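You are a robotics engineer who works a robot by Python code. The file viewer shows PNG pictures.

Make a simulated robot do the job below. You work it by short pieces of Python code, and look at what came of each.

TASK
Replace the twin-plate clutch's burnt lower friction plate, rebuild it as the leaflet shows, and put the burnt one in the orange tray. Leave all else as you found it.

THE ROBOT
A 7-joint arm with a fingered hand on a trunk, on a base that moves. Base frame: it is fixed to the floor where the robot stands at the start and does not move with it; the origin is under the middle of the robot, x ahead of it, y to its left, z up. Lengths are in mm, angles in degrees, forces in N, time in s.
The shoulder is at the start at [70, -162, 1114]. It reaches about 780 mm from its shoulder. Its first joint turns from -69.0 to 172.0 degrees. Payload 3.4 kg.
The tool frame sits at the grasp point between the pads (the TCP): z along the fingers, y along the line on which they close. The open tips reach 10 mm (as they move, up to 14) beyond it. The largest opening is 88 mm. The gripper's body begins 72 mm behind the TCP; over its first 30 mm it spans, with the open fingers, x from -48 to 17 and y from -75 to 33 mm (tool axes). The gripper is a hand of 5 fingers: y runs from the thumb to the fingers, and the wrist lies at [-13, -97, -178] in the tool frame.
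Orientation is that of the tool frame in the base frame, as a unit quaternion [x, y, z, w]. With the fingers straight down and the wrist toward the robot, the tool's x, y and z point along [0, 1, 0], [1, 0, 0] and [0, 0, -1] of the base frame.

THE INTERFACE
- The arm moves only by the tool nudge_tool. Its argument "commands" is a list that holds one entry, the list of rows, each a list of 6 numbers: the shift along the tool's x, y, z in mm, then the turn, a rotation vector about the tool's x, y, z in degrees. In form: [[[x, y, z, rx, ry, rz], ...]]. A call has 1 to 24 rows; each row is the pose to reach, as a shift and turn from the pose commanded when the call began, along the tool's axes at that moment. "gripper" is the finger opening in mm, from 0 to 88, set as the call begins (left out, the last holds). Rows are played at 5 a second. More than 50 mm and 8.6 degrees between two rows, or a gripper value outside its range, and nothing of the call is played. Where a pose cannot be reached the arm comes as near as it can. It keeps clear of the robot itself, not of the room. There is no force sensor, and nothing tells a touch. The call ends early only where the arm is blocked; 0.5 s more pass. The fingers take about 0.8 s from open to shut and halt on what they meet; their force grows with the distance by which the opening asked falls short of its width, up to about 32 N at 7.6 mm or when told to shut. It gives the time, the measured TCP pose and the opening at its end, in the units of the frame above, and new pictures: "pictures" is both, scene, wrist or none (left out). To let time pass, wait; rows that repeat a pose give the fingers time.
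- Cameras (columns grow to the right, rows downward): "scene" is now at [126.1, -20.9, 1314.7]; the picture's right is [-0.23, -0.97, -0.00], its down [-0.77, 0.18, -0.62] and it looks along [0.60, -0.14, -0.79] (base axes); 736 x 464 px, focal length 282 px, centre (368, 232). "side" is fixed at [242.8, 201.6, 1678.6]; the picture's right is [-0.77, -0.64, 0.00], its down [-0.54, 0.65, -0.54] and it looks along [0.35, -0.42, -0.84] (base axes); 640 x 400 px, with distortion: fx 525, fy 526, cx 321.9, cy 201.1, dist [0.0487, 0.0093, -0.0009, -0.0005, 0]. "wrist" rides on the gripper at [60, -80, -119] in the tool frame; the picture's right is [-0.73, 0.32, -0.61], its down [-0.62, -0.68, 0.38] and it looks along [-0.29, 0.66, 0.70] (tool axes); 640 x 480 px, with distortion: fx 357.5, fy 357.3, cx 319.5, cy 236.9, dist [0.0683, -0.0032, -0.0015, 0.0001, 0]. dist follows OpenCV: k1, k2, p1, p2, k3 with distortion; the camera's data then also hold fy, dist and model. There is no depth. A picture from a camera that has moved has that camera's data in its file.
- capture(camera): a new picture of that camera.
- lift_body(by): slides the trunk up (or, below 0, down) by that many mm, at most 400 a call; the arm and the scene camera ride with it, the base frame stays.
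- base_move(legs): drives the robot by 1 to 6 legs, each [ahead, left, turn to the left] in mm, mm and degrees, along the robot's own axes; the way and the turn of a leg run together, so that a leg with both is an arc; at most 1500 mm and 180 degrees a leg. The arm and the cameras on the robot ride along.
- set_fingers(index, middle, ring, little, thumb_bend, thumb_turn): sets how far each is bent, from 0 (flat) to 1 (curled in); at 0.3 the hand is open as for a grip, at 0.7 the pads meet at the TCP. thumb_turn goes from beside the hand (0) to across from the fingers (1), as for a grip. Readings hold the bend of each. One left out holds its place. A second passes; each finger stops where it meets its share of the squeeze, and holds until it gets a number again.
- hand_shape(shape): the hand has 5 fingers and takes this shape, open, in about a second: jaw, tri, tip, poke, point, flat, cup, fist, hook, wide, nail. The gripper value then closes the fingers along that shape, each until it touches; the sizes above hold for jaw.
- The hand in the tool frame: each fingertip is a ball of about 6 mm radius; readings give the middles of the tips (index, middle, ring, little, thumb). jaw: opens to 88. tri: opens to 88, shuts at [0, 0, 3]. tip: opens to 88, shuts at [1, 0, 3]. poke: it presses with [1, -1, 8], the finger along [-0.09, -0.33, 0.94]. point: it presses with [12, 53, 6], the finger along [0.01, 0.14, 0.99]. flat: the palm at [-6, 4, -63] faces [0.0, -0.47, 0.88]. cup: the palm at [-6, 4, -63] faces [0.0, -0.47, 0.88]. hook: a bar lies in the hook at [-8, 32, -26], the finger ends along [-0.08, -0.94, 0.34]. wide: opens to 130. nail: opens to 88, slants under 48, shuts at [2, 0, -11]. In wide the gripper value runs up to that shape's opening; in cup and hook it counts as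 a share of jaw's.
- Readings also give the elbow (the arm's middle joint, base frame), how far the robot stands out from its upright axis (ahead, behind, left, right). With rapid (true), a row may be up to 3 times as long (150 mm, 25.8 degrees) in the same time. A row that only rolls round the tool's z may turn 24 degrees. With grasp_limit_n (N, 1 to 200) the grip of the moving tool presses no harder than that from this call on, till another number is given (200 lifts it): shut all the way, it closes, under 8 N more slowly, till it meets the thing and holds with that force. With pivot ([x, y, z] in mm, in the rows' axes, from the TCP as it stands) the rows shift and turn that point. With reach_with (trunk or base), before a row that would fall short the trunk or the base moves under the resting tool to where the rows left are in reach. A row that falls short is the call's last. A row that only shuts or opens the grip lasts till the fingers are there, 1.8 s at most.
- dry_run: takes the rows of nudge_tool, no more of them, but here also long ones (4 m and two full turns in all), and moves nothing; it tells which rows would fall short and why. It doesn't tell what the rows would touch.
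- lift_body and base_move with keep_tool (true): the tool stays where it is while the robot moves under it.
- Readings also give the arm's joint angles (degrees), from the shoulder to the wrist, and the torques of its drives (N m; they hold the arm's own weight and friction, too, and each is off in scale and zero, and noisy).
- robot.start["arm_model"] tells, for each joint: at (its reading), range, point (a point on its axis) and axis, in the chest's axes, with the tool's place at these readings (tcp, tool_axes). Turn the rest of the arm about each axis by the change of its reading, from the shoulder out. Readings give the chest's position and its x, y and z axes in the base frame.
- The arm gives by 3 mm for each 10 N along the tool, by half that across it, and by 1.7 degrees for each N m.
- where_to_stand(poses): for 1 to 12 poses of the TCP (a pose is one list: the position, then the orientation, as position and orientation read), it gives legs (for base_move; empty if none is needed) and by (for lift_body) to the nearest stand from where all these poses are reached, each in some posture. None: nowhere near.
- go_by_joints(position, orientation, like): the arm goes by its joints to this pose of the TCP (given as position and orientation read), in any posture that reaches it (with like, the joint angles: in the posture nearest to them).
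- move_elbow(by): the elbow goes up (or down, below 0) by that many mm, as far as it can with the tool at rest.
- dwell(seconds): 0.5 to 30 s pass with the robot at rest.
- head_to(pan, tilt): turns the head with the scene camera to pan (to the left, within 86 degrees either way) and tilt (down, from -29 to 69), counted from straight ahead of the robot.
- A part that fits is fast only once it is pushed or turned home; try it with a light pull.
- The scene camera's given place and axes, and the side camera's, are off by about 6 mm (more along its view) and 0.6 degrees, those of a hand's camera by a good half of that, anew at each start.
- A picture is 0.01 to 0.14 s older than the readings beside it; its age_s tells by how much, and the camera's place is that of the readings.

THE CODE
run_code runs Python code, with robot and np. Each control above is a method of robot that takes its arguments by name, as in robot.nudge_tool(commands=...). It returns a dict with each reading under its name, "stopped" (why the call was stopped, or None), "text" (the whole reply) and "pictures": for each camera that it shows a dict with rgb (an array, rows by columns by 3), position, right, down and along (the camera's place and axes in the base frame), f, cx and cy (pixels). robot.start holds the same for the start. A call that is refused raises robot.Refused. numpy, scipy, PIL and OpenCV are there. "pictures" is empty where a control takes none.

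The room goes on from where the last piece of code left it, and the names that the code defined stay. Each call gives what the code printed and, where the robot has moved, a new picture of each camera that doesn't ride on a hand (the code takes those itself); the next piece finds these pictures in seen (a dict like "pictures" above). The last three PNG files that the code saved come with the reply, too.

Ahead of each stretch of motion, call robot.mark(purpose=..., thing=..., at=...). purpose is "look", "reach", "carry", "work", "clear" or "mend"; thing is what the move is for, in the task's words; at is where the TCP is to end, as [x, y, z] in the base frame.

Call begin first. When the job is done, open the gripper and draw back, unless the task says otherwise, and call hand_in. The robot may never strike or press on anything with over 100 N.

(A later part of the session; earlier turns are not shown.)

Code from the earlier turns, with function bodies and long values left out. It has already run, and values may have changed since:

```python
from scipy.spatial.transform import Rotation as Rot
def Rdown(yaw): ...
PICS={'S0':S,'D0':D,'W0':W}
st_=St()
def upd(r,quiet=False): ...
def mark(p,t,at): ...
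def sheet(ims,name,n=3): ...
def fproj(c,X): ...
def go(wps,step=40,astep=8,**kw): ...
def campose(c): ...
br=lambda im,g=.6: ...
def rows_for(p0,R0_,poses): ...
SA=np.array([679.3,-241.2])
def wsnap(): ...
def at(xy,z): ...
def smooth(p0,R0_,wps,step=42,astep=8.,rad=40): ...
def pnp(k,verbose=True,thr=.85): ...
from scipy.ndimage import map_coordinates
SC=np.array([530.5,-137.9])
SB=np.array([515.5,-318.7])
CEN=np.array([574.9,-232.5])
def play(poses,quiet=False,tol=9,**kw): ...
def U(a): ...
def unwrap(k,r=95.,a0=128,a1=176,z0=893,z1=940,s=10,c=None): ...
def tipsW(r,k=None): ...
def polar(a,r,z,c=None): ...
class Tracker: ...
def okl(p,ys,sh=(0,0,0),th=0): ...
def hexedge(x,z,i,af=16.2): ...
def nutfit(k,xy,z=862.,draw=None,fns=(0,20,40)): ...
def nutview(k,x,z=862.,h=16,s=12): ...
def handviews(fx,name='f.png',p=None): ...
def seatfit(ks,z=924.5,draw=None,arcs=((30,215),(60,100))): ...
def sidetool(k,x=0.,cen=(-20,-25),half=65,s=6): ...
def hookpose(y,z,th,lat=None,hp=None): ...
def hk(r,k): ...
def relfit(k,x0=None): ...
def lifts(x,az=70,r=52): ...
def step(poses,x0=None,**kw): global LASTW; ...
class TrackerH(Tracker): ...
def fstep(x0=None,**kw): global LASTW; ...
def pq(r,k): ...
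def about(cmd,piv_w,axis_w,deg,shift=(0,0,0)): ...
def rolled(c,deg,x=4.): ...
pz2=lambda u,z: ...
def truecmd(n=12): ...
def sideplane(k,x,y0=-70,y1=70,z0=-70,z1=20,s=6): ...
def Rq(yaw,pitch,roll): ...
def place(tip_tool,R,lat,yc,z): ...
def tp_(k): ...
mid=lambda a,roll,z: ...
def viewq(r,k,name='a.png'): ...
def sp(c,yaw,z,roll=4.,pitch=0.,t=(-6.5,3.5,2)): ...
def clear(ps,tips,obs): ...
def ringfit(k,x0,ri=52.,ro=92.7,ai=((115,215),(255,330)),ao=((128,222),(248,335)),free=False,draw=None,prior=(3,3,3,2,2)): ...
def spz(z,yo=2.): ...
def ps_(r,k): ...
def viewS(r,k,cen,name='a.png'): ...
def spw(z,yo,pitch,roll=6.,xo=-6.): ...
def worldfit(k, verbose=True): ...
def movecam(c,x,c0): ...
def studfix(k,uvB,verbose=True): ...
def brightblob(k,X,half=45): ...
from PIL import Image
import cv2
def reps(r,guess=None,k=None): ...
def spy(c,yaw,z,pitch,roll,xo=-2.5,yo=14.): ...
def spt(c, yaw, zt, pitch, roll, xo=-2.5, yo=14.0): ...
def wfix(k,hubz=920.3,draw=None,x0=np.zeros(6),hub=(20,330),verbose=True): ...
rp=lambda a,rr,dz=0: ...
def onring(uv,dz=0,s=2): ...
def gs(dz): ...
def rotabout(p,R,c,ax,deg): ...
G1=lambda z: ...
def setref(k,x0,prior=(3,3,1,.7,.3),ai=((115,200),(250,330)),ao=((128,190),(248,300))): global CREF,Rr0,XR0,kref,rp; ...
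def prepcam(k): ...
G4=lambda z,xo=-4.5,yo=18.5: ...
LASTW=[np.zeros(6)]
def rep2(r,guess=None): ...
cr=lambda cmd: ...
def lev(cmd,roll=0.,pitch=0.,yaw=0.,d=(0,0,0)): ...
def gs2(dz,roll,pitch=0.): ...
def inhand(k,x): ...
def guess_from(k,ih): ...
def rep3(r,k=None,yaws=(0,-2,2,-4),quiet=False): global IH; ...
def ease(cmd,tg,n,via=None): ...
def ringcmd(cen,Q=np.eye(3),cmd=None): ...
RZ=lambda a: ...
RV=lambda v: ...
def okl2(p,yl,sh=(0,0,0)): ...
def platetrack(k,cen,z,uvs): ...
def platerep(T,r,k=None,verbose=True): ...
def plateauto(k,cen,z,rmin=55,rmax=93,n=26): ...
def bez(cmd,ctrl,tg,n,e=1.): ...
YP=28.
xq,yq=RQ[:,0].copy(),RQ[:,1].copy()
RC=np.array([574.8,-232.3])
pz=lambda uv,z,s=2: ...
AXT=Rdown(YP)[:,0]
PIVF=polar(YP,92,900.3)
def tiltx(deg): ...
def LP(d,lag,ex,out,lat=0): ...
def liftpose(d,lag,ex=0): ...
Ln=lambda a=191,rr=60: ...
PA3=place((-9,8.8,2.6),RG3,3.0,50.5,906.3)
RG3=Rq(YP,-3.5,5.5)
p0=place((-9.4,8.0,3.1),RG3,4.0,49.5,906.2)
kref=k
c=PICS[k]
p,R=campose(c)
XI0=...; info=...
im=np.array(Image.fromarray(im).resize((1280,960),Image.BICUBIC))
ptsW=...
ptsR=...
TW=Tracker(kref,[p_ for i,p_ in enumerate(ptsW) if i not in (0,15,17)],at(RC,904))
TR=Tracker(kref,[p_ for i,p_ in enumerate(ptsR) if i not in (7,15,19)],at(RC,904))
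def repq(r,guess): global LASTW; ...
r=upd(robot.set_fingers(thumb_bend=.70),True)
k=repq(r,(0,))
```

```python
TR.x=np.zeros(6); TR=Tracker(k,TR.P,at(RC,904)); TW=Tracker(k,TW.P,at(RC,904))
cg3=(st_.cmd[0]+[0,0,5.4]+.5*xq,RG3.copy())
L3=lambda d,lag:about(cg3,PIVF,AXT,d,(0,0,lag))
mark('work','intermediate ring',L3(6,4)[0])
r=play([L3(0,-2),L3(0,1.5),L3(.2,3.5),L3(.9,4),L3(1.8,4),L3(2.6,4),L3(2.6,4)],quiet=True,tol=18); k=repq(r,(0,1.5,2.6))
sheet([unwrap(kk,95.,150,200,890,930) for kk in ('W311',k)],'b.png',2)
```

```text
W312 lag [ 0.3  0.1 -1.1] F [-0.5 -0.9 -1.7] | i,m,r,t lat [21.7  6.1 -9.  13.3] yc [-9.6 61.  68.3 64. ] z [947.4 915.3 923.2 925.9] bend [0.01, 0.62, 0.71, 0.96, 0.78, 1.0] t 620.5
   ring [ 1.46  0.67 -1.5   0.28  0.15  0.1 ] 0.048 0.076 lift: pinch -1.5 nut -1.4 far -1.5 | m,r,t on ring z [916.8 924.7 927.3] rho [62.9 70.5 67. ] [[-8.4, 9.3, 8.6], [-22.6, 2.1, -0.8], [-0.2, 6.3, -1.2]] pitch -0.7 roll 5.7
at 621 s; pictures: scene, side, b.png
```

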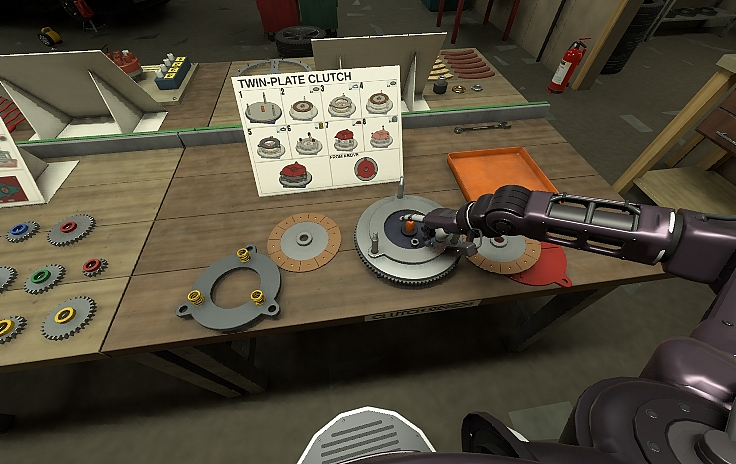

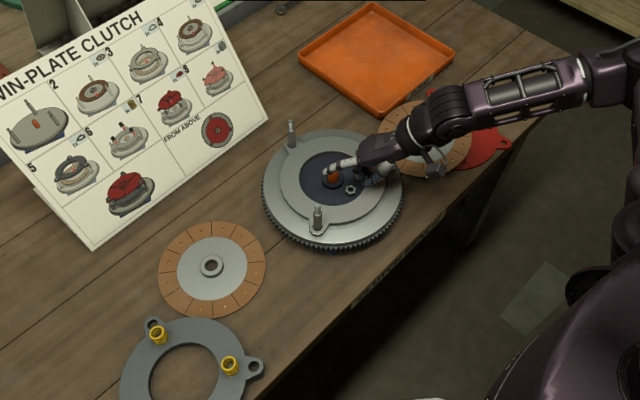

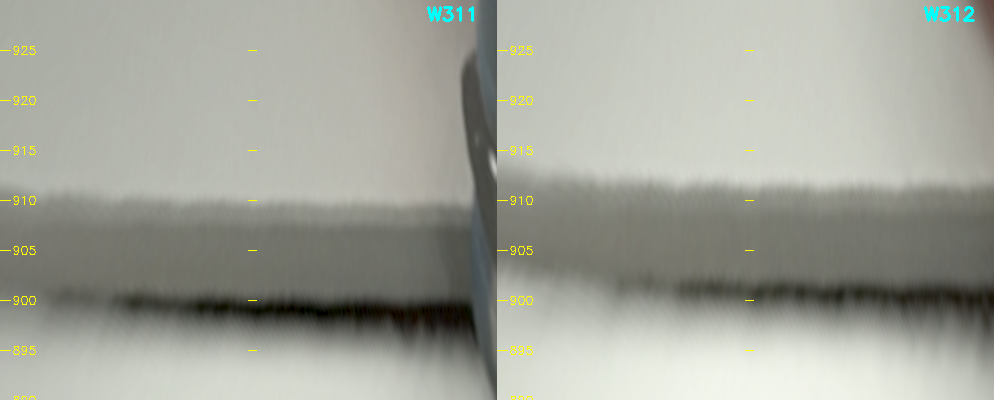

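```python
YP=4.; RQ=Rdown(YP); xq,yq=RQ[:,0].copy(),RQ[:,1].copy(); RC=np.array([574.9,-232.6])
NUT=np.array([534.1,-234.0]); print('nut lat,yc',(at(NUT,0)-at(RC,0))@np.c_[xq,-yq])
RT=Rq(YP,-16,0); PT=place((0,-4,2.),RT,0.,104.5,903.6); print(PT)
mark('mend','intermediate ring',PT)
p0,R0=st_.cmd
path=smooth(p0,R0,[(p0+[0,0,10],R0),(PT+[0,0,30],Rq(12,-11,2)),(PT+[0,0,20],RT)],step=20,rad=8)
print(robot.dry_run(commands=[rows_for(*st_.cmd,path+[(PT,RT),(PT+25*yq,RT)])])['text'][:300])
r=play(path,quiet=True)
r=upd(robot.set_fingers(index=.24,middle=.25,ring=.93,thumb_bend=.72,thumb_turn=1.),True); print(r['fingertips'],r['bend'])
r=go([(PT+[0,0,12],RT)],step=8,quiet=True); print(r['fingertips'],r['bend']); rb=r
k=wsnap(); pnp(k); pq(r,k); fx=viewq(r,k)
```

```text
nut lat,yc [ 1.45 40.8 ]
[ 473.94 -239.66  906.63]
every row is in reach
fingertips at the last pose, as now bent (base frame): [[569.0, -223.0, 949.0], [510.0, -246.0, 902.0], [503.0, -261.0, 908.0], [480.0, -271.0, 955.0], [505.0, -238.0, 910.0]]
[[5.3, 56.7, -1.0], [-8.4, 50.2, 4.8], [-20.4, -16.9, -29.1], [-30.4, -6.8, -52.6], [-0.2, -4.2, 1.5]] [0.24, 0.3, 0.87, 0.96, 0.75, 1.0]
[[5.3, 56.7, -1.0], [-9.2, 57.4, 2.2], [-20.4, -13.9, -41.3], [-30.4, -6.8, -52.6], [-0.2, -4.2, 1.5]] [0.24, 0.25, 0.93, 0.96, 0.75, 1.0]
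W313 n 33 med 0.14 sg [0.5  0.43 0.38] tcp [ 472.93 -239.66  918.84] -cmd [-1.01 -0.    0.21] rot [0.38 0.32 0.03]
W313 lag [ 1.   0.  -0.2] F [0. 0. 0.] | i,m,r,t lat [  5.3  -9.2 -20.6  -0.1] yc [ 48.   46.4 126.7 105.9] z [935.2 932.2 954.7 916.3] bend [0.24, 0.25, 0.93, 0.96, 0.75, 1.0] t 624.2
at 624 s; pictures: scene, side, a.png
```

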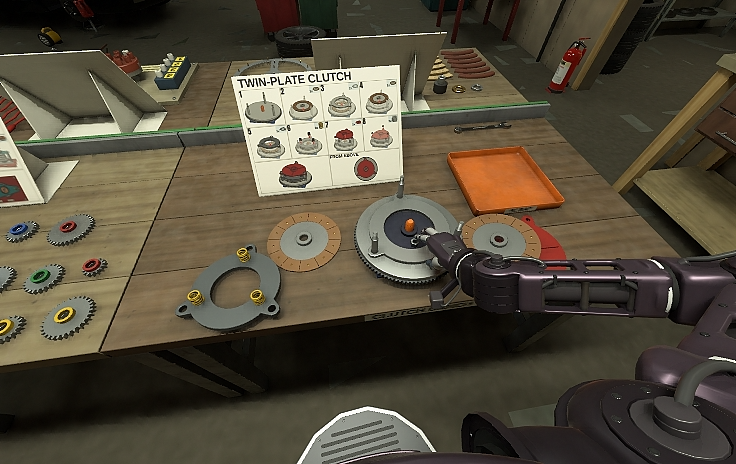

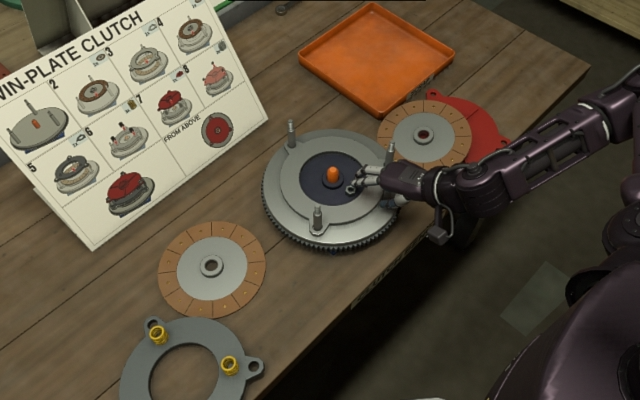

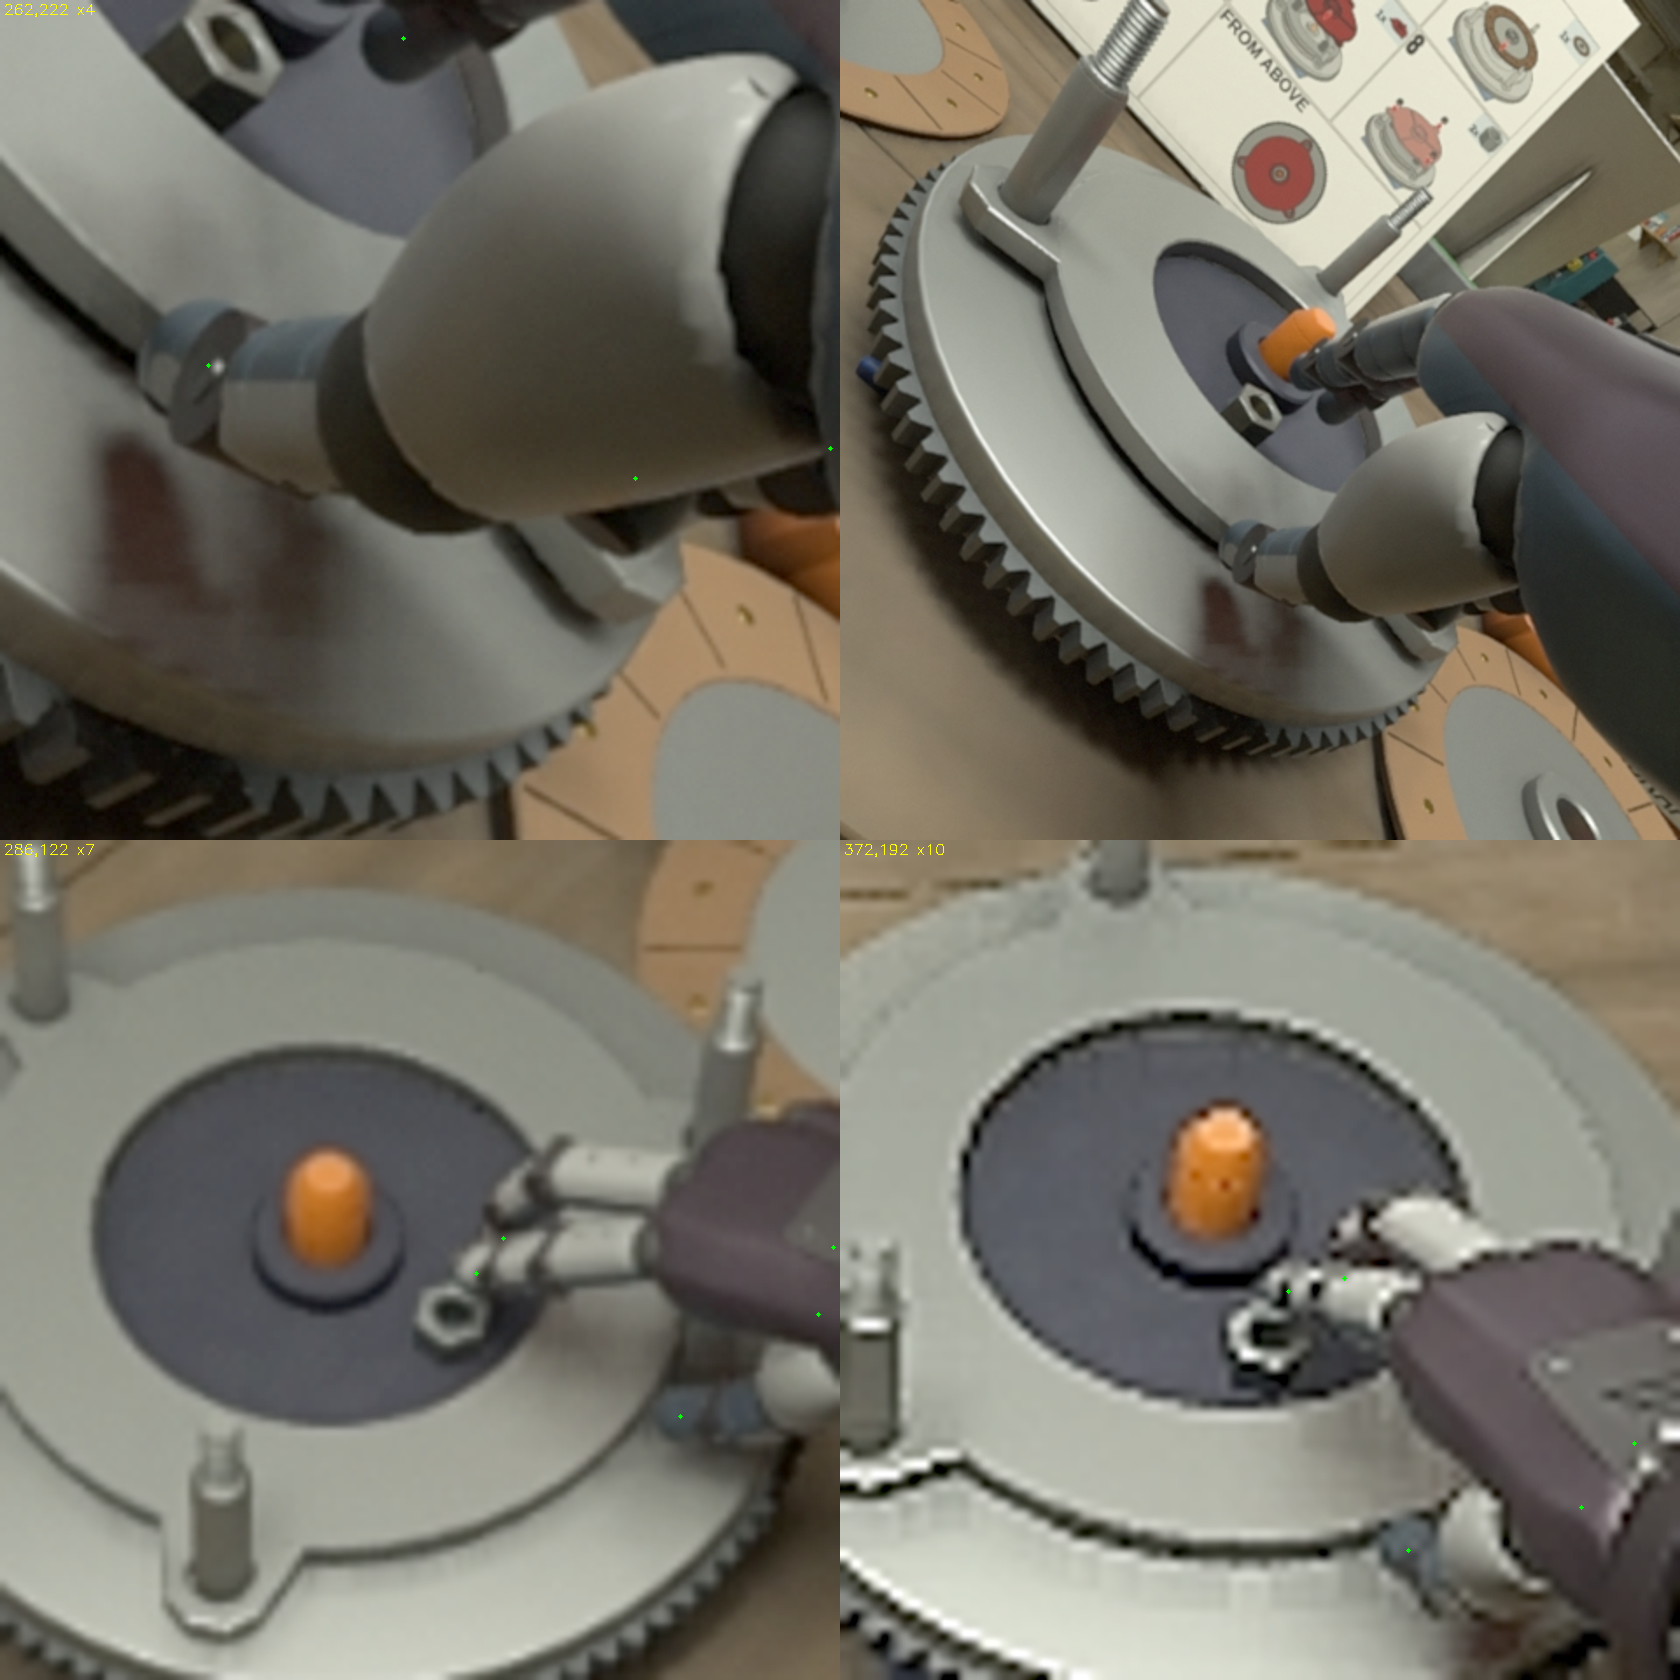

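```python
PT=PT+3.*xq+2.5*yq
r=play([(PT+[0,0,5],RT),(PT+[0,0,-1.2],RT)],quiet=True)
k=wsnap(); pnp(k); pq(r,k); kref=k; c=PICS[k]; print(r['fingertips'])
XI0,info=ringfit(k,[574.9,-232.9,908.3,0,0],ri=60.2,ro=94.3,ai=((115,200),(30,110)),ao=((128,175),),prior=(3,3,.3,.3,.3)); print(XI0,info)
im=br(c['rgb'],.7); im=np.array(Image.fromarray(im).resize((1280,960),Image.BICUBIC))
ptsW=[polar(a,129,887) for a in (115,128,140,150,160,168,176,184,192,200)]+[polar(a,19.8,908.3) for a in (100,140)]+[at(SC,953)+7*U(b) for b in (70,250)]+[at(SC,970),at(SA,955),at(SA,972),at(CEN,925)+9*U(90)]
ptsR=[polar(a,94.6,z) for a in (132,142,152,162,172) for z in (908,)]+[polar(a,95,901) for a in (140,155,170)]+[polar(a,60.2,908.3) for a in (45,60,75,90,110,130,150,185,200,215)]+[at(SC,908.3)+15*U(b) for b in (100,140,190)]+[polar(125.5,94.5,908.3)]
for P_,col in ((ptsW,(0,255,0)),(ptsR,(255,0,255))):
    for i,u in enumerate(fproj(c,np.array(P_))): cv2.circle(im,(int(u[0]*2+.5),int(u[1]*2+.5)),8,col,1); cv2.putText(im,str(i),(int(u[0]*2+9),int(u[1]*2)),0,.4,col,1)
Image.fromarray(im).save('a.png')
```

```text
W314 n 28 med 0.14 sg [0.5  0.44 0.39] tcp [ 475.73 -236.46  905.29] -cmd [-0.49  0.03 -0.14] rot [0.39 0.26 0.05]
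W314 lag [ 0.5 -0.   0.1] F [-0.2  0.7 -0. ] | i,m,r,t lat [  8.3  -6.2 -17.    3.3] yc [ 44.9  43.3 123.4 101.6] z [921.7 918.7 942.7 902.7] bend [0.24, 0.25, 0.93, 0.96, 0.75, 1.0] t 625.1
[[5.3, 56.7, -1.0], [-9.2, 57.4, 2.2], [-19.8, -13.1, -42.7], [-30.4, -6.8, -52.6], [0.2, -3.0, 1.8]]
[ 572.96 -232.72  908.59    0.05    0.04] 7:0.74 16:0.19 7:0.40
at 625 s; pictures: scene, side, a.png
```

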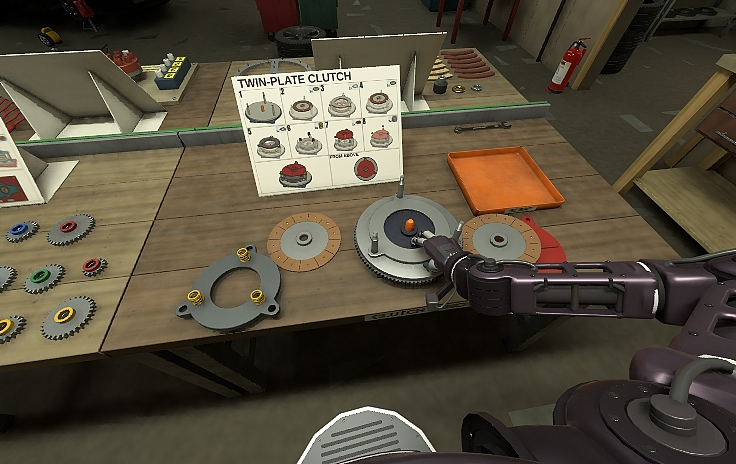

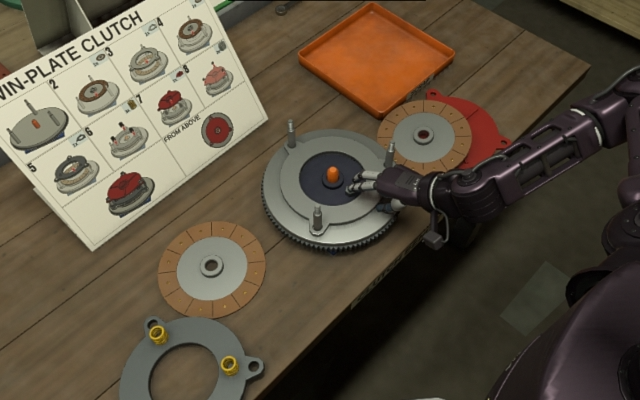

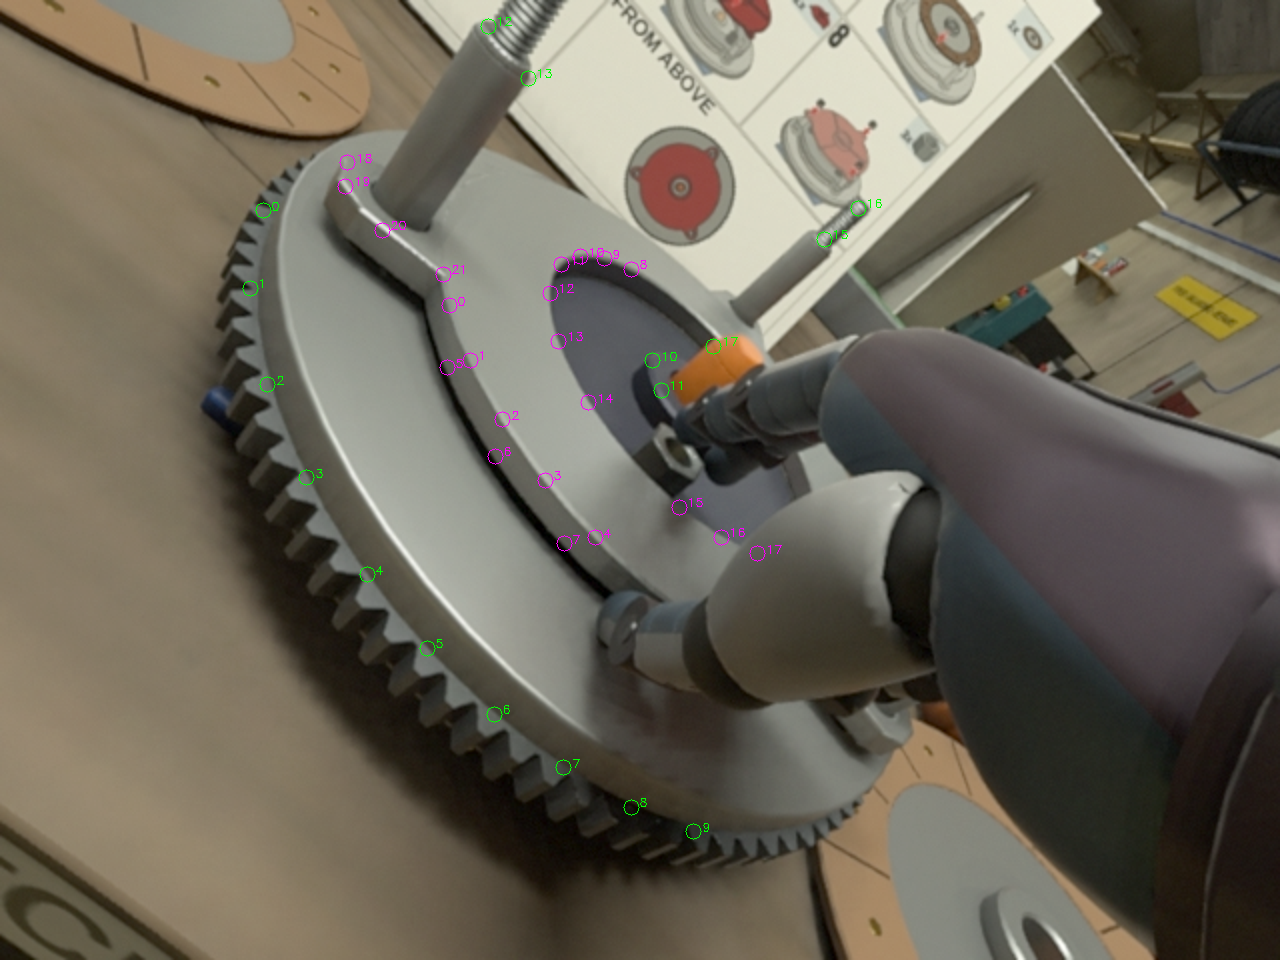

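```python
TW=Tracker(kref,[p_ for i,p_ in enumerate(ptsW) if i not in (11,12,13,14,17)],at(RC,904)); TR=Tracker(kref,[p_ for i,p_ in enumerate(ptsR) if i not in (15,17,18)],at(RC,904))
AXT=Rdown(YP)[:,0]; PIVF=polar(YP,92,900.3)
def repq(r,guess):
    global LASTW
    k=wsnap(); pnp(k,False); c=PICS[k]; xw,ew=TW.fit(k,np.zeros(6))
    Rw=Rot.from_rotvec(np.radians(TW.x[3:])).as_matrix(); c['position']=Rw.T@(c['position']-TW.c0-TW.x[:3])+TW.c0
    for n in ('right','down','along'): c[n]=Rw.T@c[n]
    best=min((TR.fit(k,tiltx(g))[::-1]+(TR.x.copy(),) for g in guess),key=lambda t:t[0]); e,x,TR.x=best; pq(r,k); LASTW=k
    T=tipsW(r,k); Rr=Rot.from_rotvec(np.radians(TR.x[3:])).as_matrix(); Tl=(T-TR.c0-TR.x[:3])@Rr+TR.c0; p,R=campose(c)
    print('   ring',x,e,ew,'lift: nut %.1f far %.1f'%(Ln(182,60),Ln(YP,92)),'| thumb on ring z %.1f rho %.1f'%(Tl[4,2],np.linalg.norm(Tl[4,:2]-RC)),np.array(r['fingertips'])[[0,1,4]].tolist(),'pitch %.1f roll %.1f'%(np.degrees(np.arcsin(-R[2,1])),np.degrees(np.arcsin(R[2,0])))); return k
p0=st_.cmd[0].copy(); rb=st_.r
r=play([(p0+4*yq+[0,0,-.5],RT),(p0+10*yq+[0,0,0],RT),(p0+16*yq+[0,0,1.2],RT),(p0+21*yq+[0,0,2.2],RT)],quiet=True,tol=18); k=repq(r,(0,)); fx=viewq(r,k)
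```

```text
W315 lag [10.2 -0.9 -1.5] F [-1.7 18.  -2.4] | i,m,r,t lat [  9.9  -4.6 -15.6   3.8] yc [ 33.5  31.9 111.8  98.3] z [925.2 922.1 946.6 902.8] bend [0.24, 0.25, 0.93, 0.96, 0.69, 1.0] t 626.5
   ring [ 0.74  0.17 -0.61  0.12 -0.2   0.12] 0.038 0.072 lift: nut -0.8 far -0.3 | thumb on ring z 903.8 rho 99.1 [[5.3, 56.7, -1.0], [-9.2, 57.4, 2.2], [-0.9, -11.7, 3.3]] pitch -15.4 roll 0.6
at 626 s; pictures: scene, side, a.png
```

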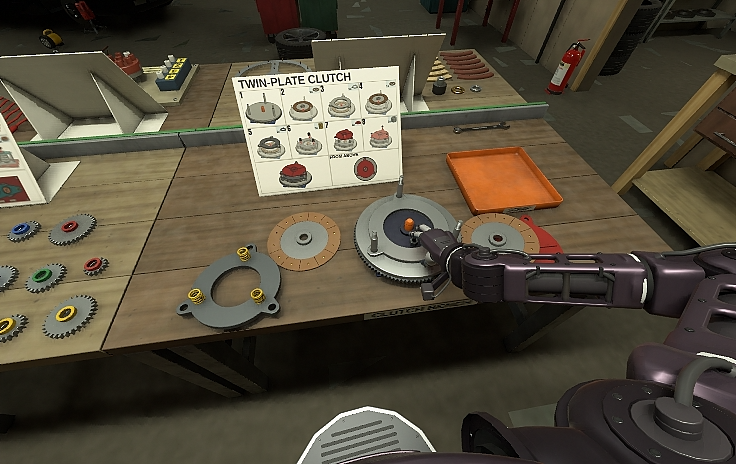

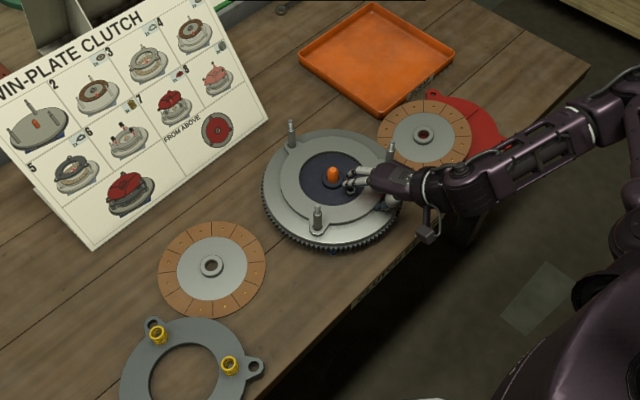

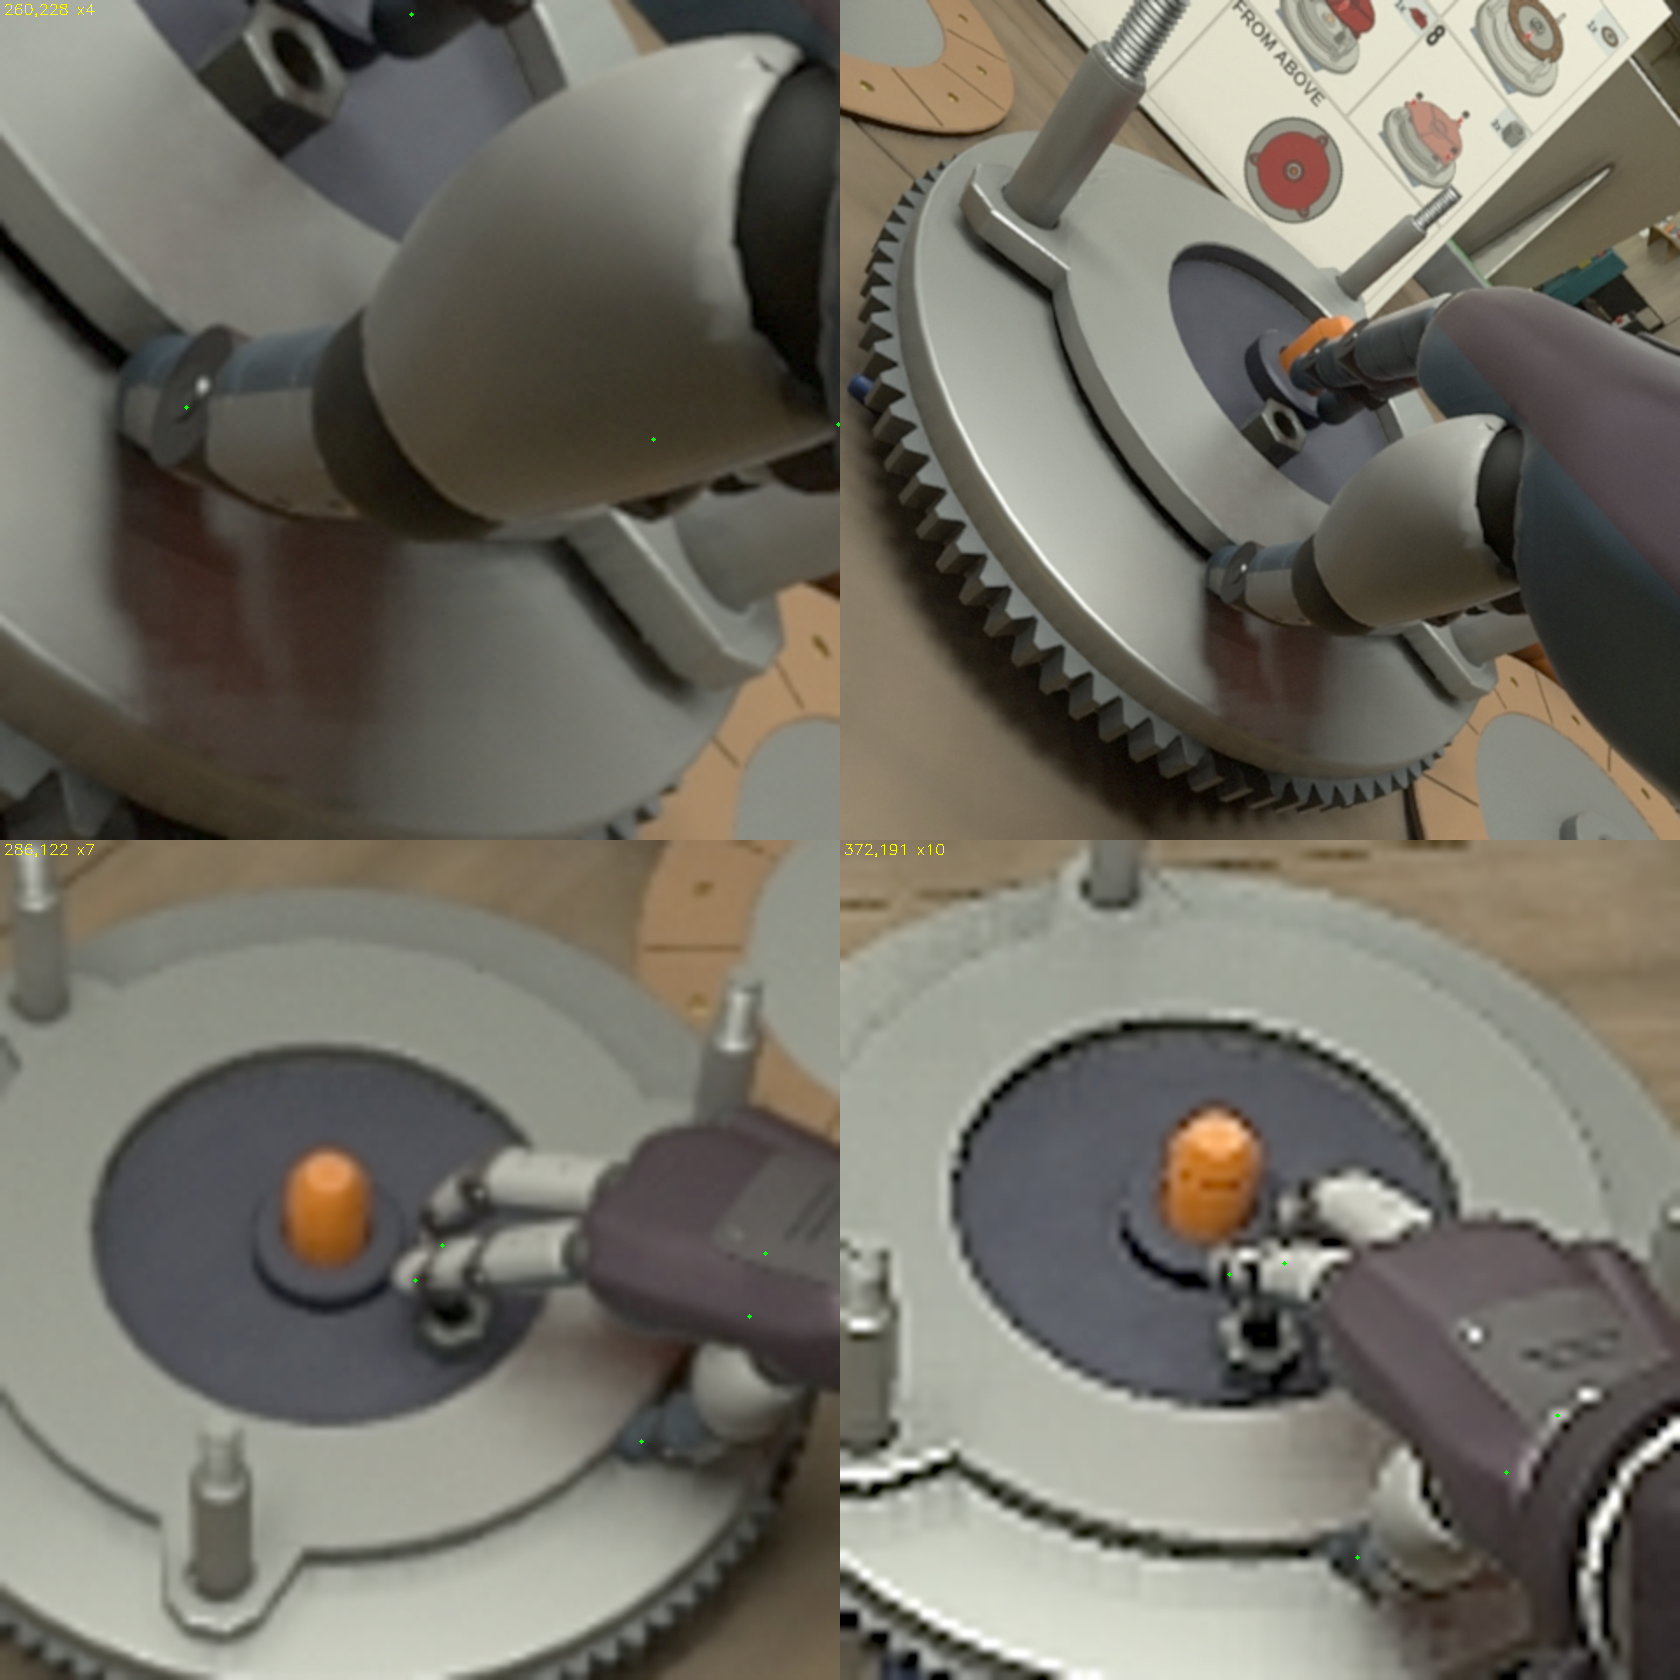

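```python
r=upd(robot.set_fingers(index=.19,middle=.20),True); k=repq(r,(0,))
```

```text
W316 lag [ 8.5 -0.7 -2.3] F [-0.5 15.7 -3.6] | i,m,r,t lat [ 11.3  -4.9 -15.9   4.9] yc [ 26.8  24.7 110.1  97.4] z [930.7 927.2 947.4 902.2] bend [0.19, 0.2, 0.93, 0.96, 0.7, 0.99] t 627.8
   ring [ 0.82  0.2  -0.65  0.01 -0.22  0.03] 0.042 0.08 lift: nut -0.9 far -0.3 | thumb on ring z 903.2 rho 98.3 [[7.2, 62.7, -4.3], [-9.1, 63.8, -0.5], [0.5, -12.9, 4.4]] pitch -15.4 roll 0.5
at 628 s; pictures: scene, side
```

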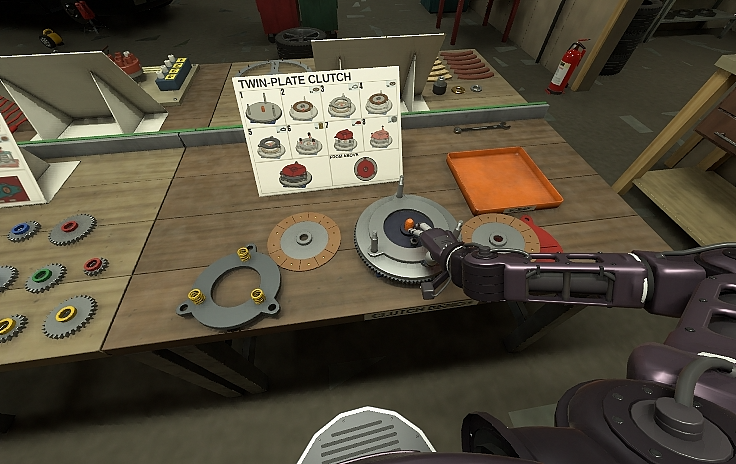

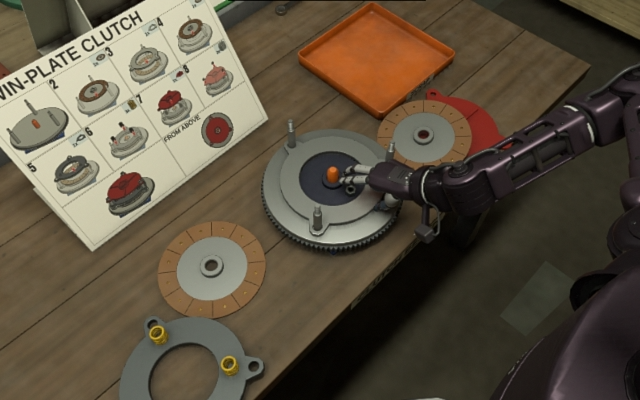

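```python
TR=Tracker(k,TR.P,at(RC,904)); TW=Tracker(k,TW.P,at(RC,904))
cg4=(st_.cmd[0]+3.5*yq+[0,0,2.3],RT.copy())
L4=lambda d,lag:about(cg4,PIVF,AXT,d,(0,0,lag))
mark('work','intermediate ring',L4(5.5,6)[0])
r=play([L4(0,-2),L4(0,1.5),L4(0,4.),L4(.2,5.5),L4(.6,6),L4(1.,6),L4(1.,6)],quiet=True,tol=22); k=repq(r,(0,1.))
sheet([unwrap(kk,95.,130,180,890,930) for kk in ('W316',k)],'b.png',2)
```

```text
W317 lag [8.4 0.2 3.5] F [-1.5 16.5  4.9] | i,m,r,t lat [ 10.7  -5.6 -17.    5.9] yc [ 22.7  20.6 105.5  96.5] z [935.2 931.6 953.2 905.8] bend [0.19, 0.2, 0.93, 0.96, 0.7, 0.98] t 629.6
   ring [-0.05  0.26  0.27  0.1   0.37  0.09] 0.033 0.075 lift: nut 0.7 far -0.3 | thumb on ring z 904.9 rho 96.7 [[7.2, 62.7, -4.3], [-9.1, 63.8, -0.5], [2.6, -16.1, 5.7]] pitch -14.4 roll 0.6
at 630 s; pictures: scene, side, b.png
```

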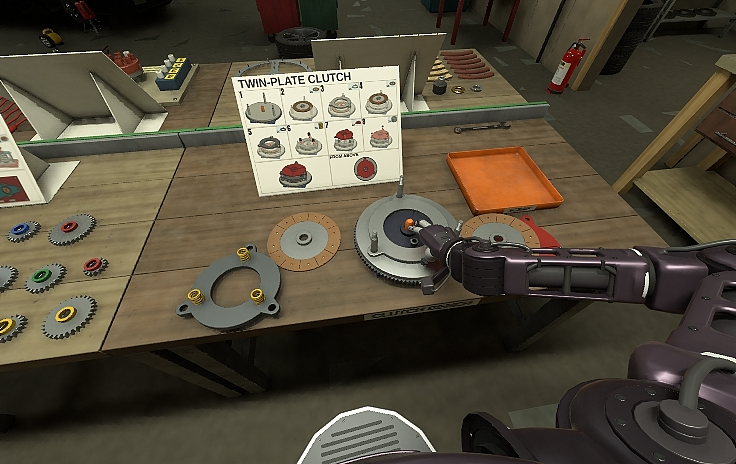

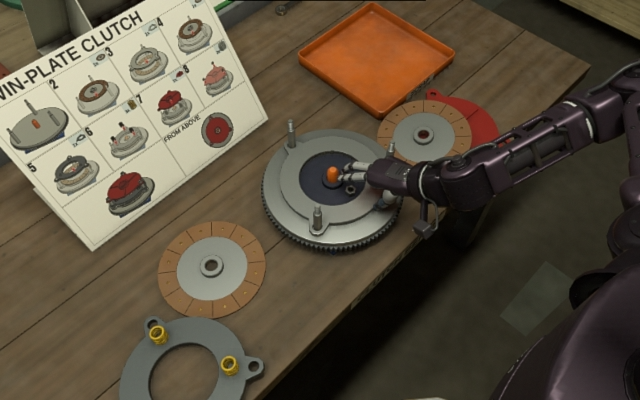

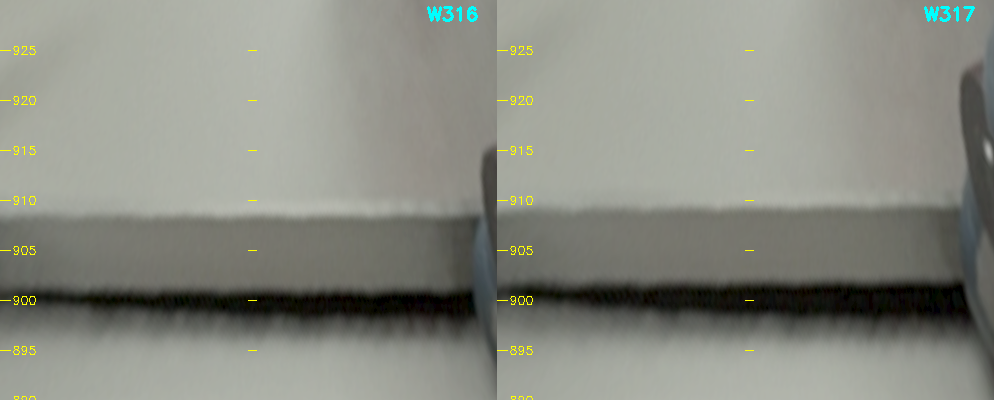

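```python
def L4(d,lag,ex=0,inw=0):
    c_=about(cg4,PIVF,AXT,d,(0,0,lag)); c_=about(c_,c_[0]+c_[1]@np.array([2,-16.,5.5])-8.4*yq-[0,0,3.5],AXT,ex); return (c_[0]+inw*yq,c_[1])
r=play([L4(d,6,-.6*(d-1)) for d in (1.4,1.9,2.4,2.9,2.9)],quiet=True,tol=22); k=repq(r,(0.4,1.4,2.4))
sheet([unwrap(kk,95.,130,180,890,930) for kk in ('W317',k)],'b.png',2)
```

```text
W318 lag [ 8.8 -0.1  3.8] F [-1.5 14.7  5.6] | i,m,r,t lat [ 11.   -5.3 -16.5   6.4] yc [ 22.7  20.7 105.4  96.9] z [940.2 936.6 959.1 911.7] bend [0.19, 0.2, 0.93, 0.96, 0.7, 0.98] t 630.8
   ring [ 2.03  0.35  1.52 -0.49  1.02 -0.33] 0.071 0.07 lift: nut 2.6 far -0.2 | thumb on ring z 908.4 rho 99.2 [[7.2, 62.7, -4.3], [-9.1, 63.8, -0.5], [2.6, -16.1, 5.7]] pitch -13.8 roll 0.6
at 631 s; pictures: scene, side, b.png
```

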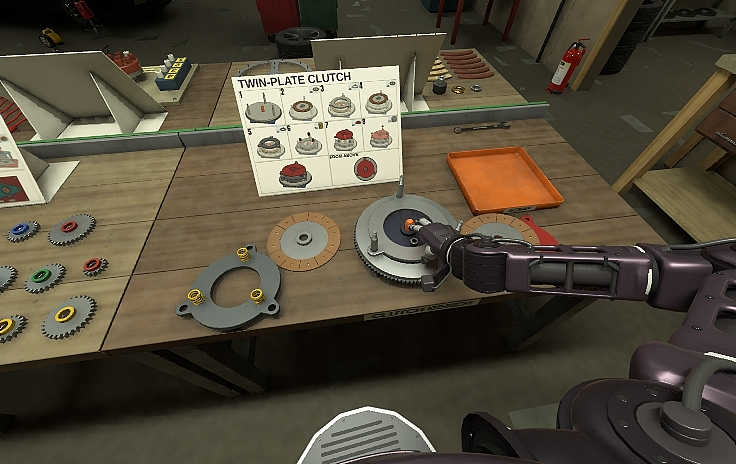

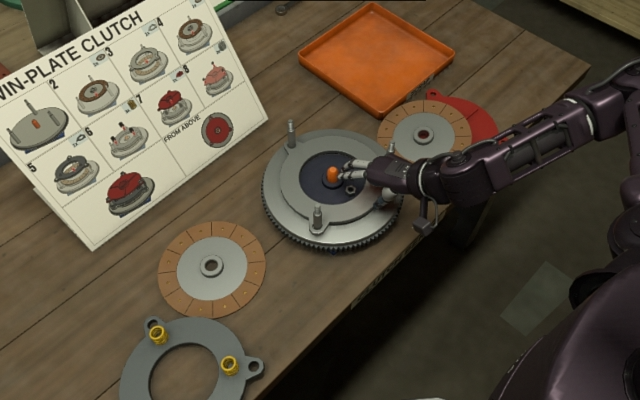

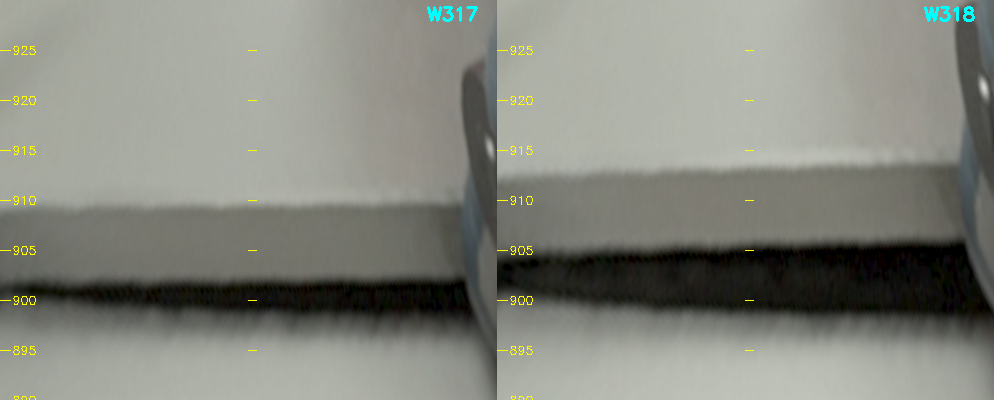

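```python
def edgez(k,a0=160,a1=176,r=95.):
    # heights of the ring's lower edge and of the top of its wall, read along the wall
    Z=np.arange(895,935,.1); out=[]
    for a in np.arange(a0,a1+.1,2.):
        uv=fproj(PICS[k],np.c_[np.full(len(Z),RC[0]+.5+r*np.cos(np.radians(a))),np.full(len(Z),RC[1]+r*np.sin(np.radians(a))),Z])
        g=map_coordinates(cv2.GaussianBlur(np.sqrt(PICS[k]['rgb'].astype('f4').mean(2)),(0,0),.7),[uv[:,1],uv[:,0]],order=3); d=np.gradient(g); out.append(Z[d.argmax()])
    return round(float(np.median(out)),2)
print([edgez(kk) for kk in ('W314','W315','W316','W317','W318')],[np.round(tipsW({'fingertips':PICS[kk]['tips']},kk)[4,2],1) for kk in ('W314','W315','W316','W317','W318')])
r=upd(robot.dwell(seconds=1.),True); k=repq(r,(1.,1.5,2.)); print(edgez(k))
```

```text
[899.9, 900.2, 900.3, 901.4, 905.1] [np.float64(902.7), np.float64(903.1), np.float64(902.4), np.float64(905.8), np.float64(911.7)]
W319 lag [ 9.3 -0.2  3.4] F [-1.1 16.4  3.9] | i,m,r,t lat [ 11.1  -5.1 -16.5   6.5] yc [ 23.2  21.1 105.8  97.3] z [940.5 936.9 959.5 912.1] bend [0.19, 0.2, 0.93, 0.96, 0.7, 0.98] t 631.8
   ring [ 2.67  0.39  1.35 -0.67  0.95 -0.48] 0.084 0.076 lift: nut 2.4 far -0.2 | thumb on ring z 909.1 rho 100.3 [[7.2, 62.7, -4.3], [-9.1, 63.8, -0.5], [2.6, -16.1, 5.7]] pitch -13.8 roll 0.6
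905.3
at 632 s; pictures: scene, side
```

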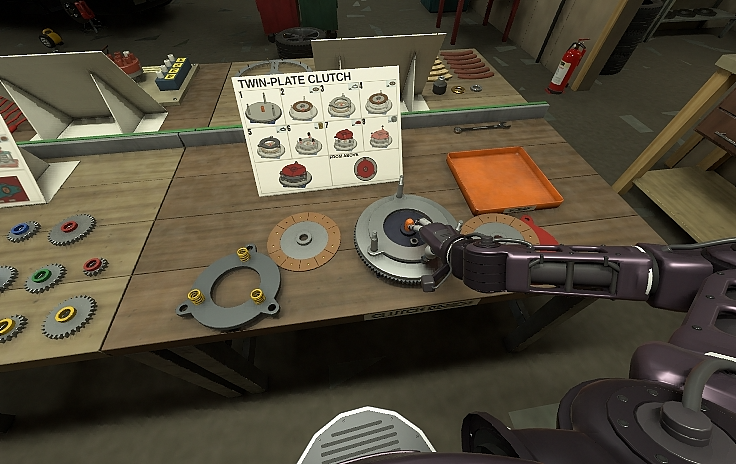

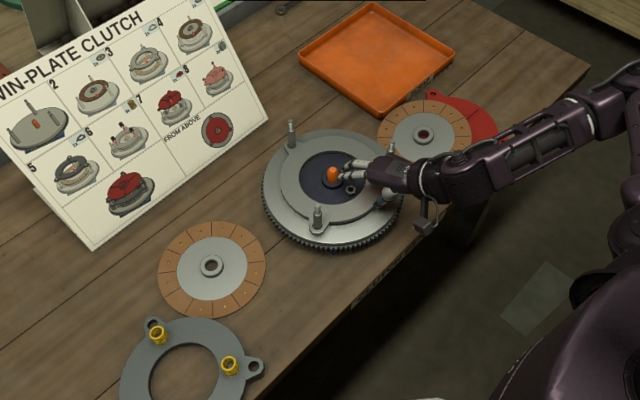

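```python
c1=L4(0,0,0,-21); c1=(c1[0]+[0,0,2],c1[1]); c2=(c1[0]+[0,0,20]+3*xq,Rq(YP,-10,0))
mark('mend','intermediate ring',c2[0])
r=play([L4(1.6,4.5,-.4),L4(.3,2.),L4(0,-1,0,-4),L4(0,-1,0,-13),c1,(c1[0]+[0,0,10],Rq(YP,-14,0)),c2],quiet=True,tol=22)
r=upd(robot.set_fingers(thumb_bend=.82,middle=.145),True); print(r['fingertips'],r['bend']); rb=r
k=wsnap(); pnp(k); pq(r,k); print(nutfit(k,NUT,912.3,fns=(28,))); fx=viewq(r,k)
```

```text
[[7.2, 62.7, -4.3], [-9.5, 71.8, -3.2], [-19.8, -13.1, -42.7], [-30.4, -6.8, -52.6], [4.7, 11.5, -6.5]] [0.19, 0.14, 0.93, 0.96, 0.82, 1.0]
W320 n 26 med 0.15 sg [0.49 0.41 0.34] tcp [ 479.49 -234.14  930.99] -cmd [-0.02 -0.89 -0.94] rot [ 0.23  0.19 -0.  ]
W320 lag [0.  0.9 0.9] F [0. 0. 0.] | i,m,r,t lat [ 12.2  -4.5 -14.9   9.8] yc [ 34.2  25.1 115.5  85. ] z [946.  946.4 970.7 939.4] bend [0.19, 0.14, 0.93, 0.96, 0.82, 1.0] t 634.7
(array([ 533.8, -233.2,   42.8]), 3.08)
at 635 s; pictures: scene, side, a.png
```

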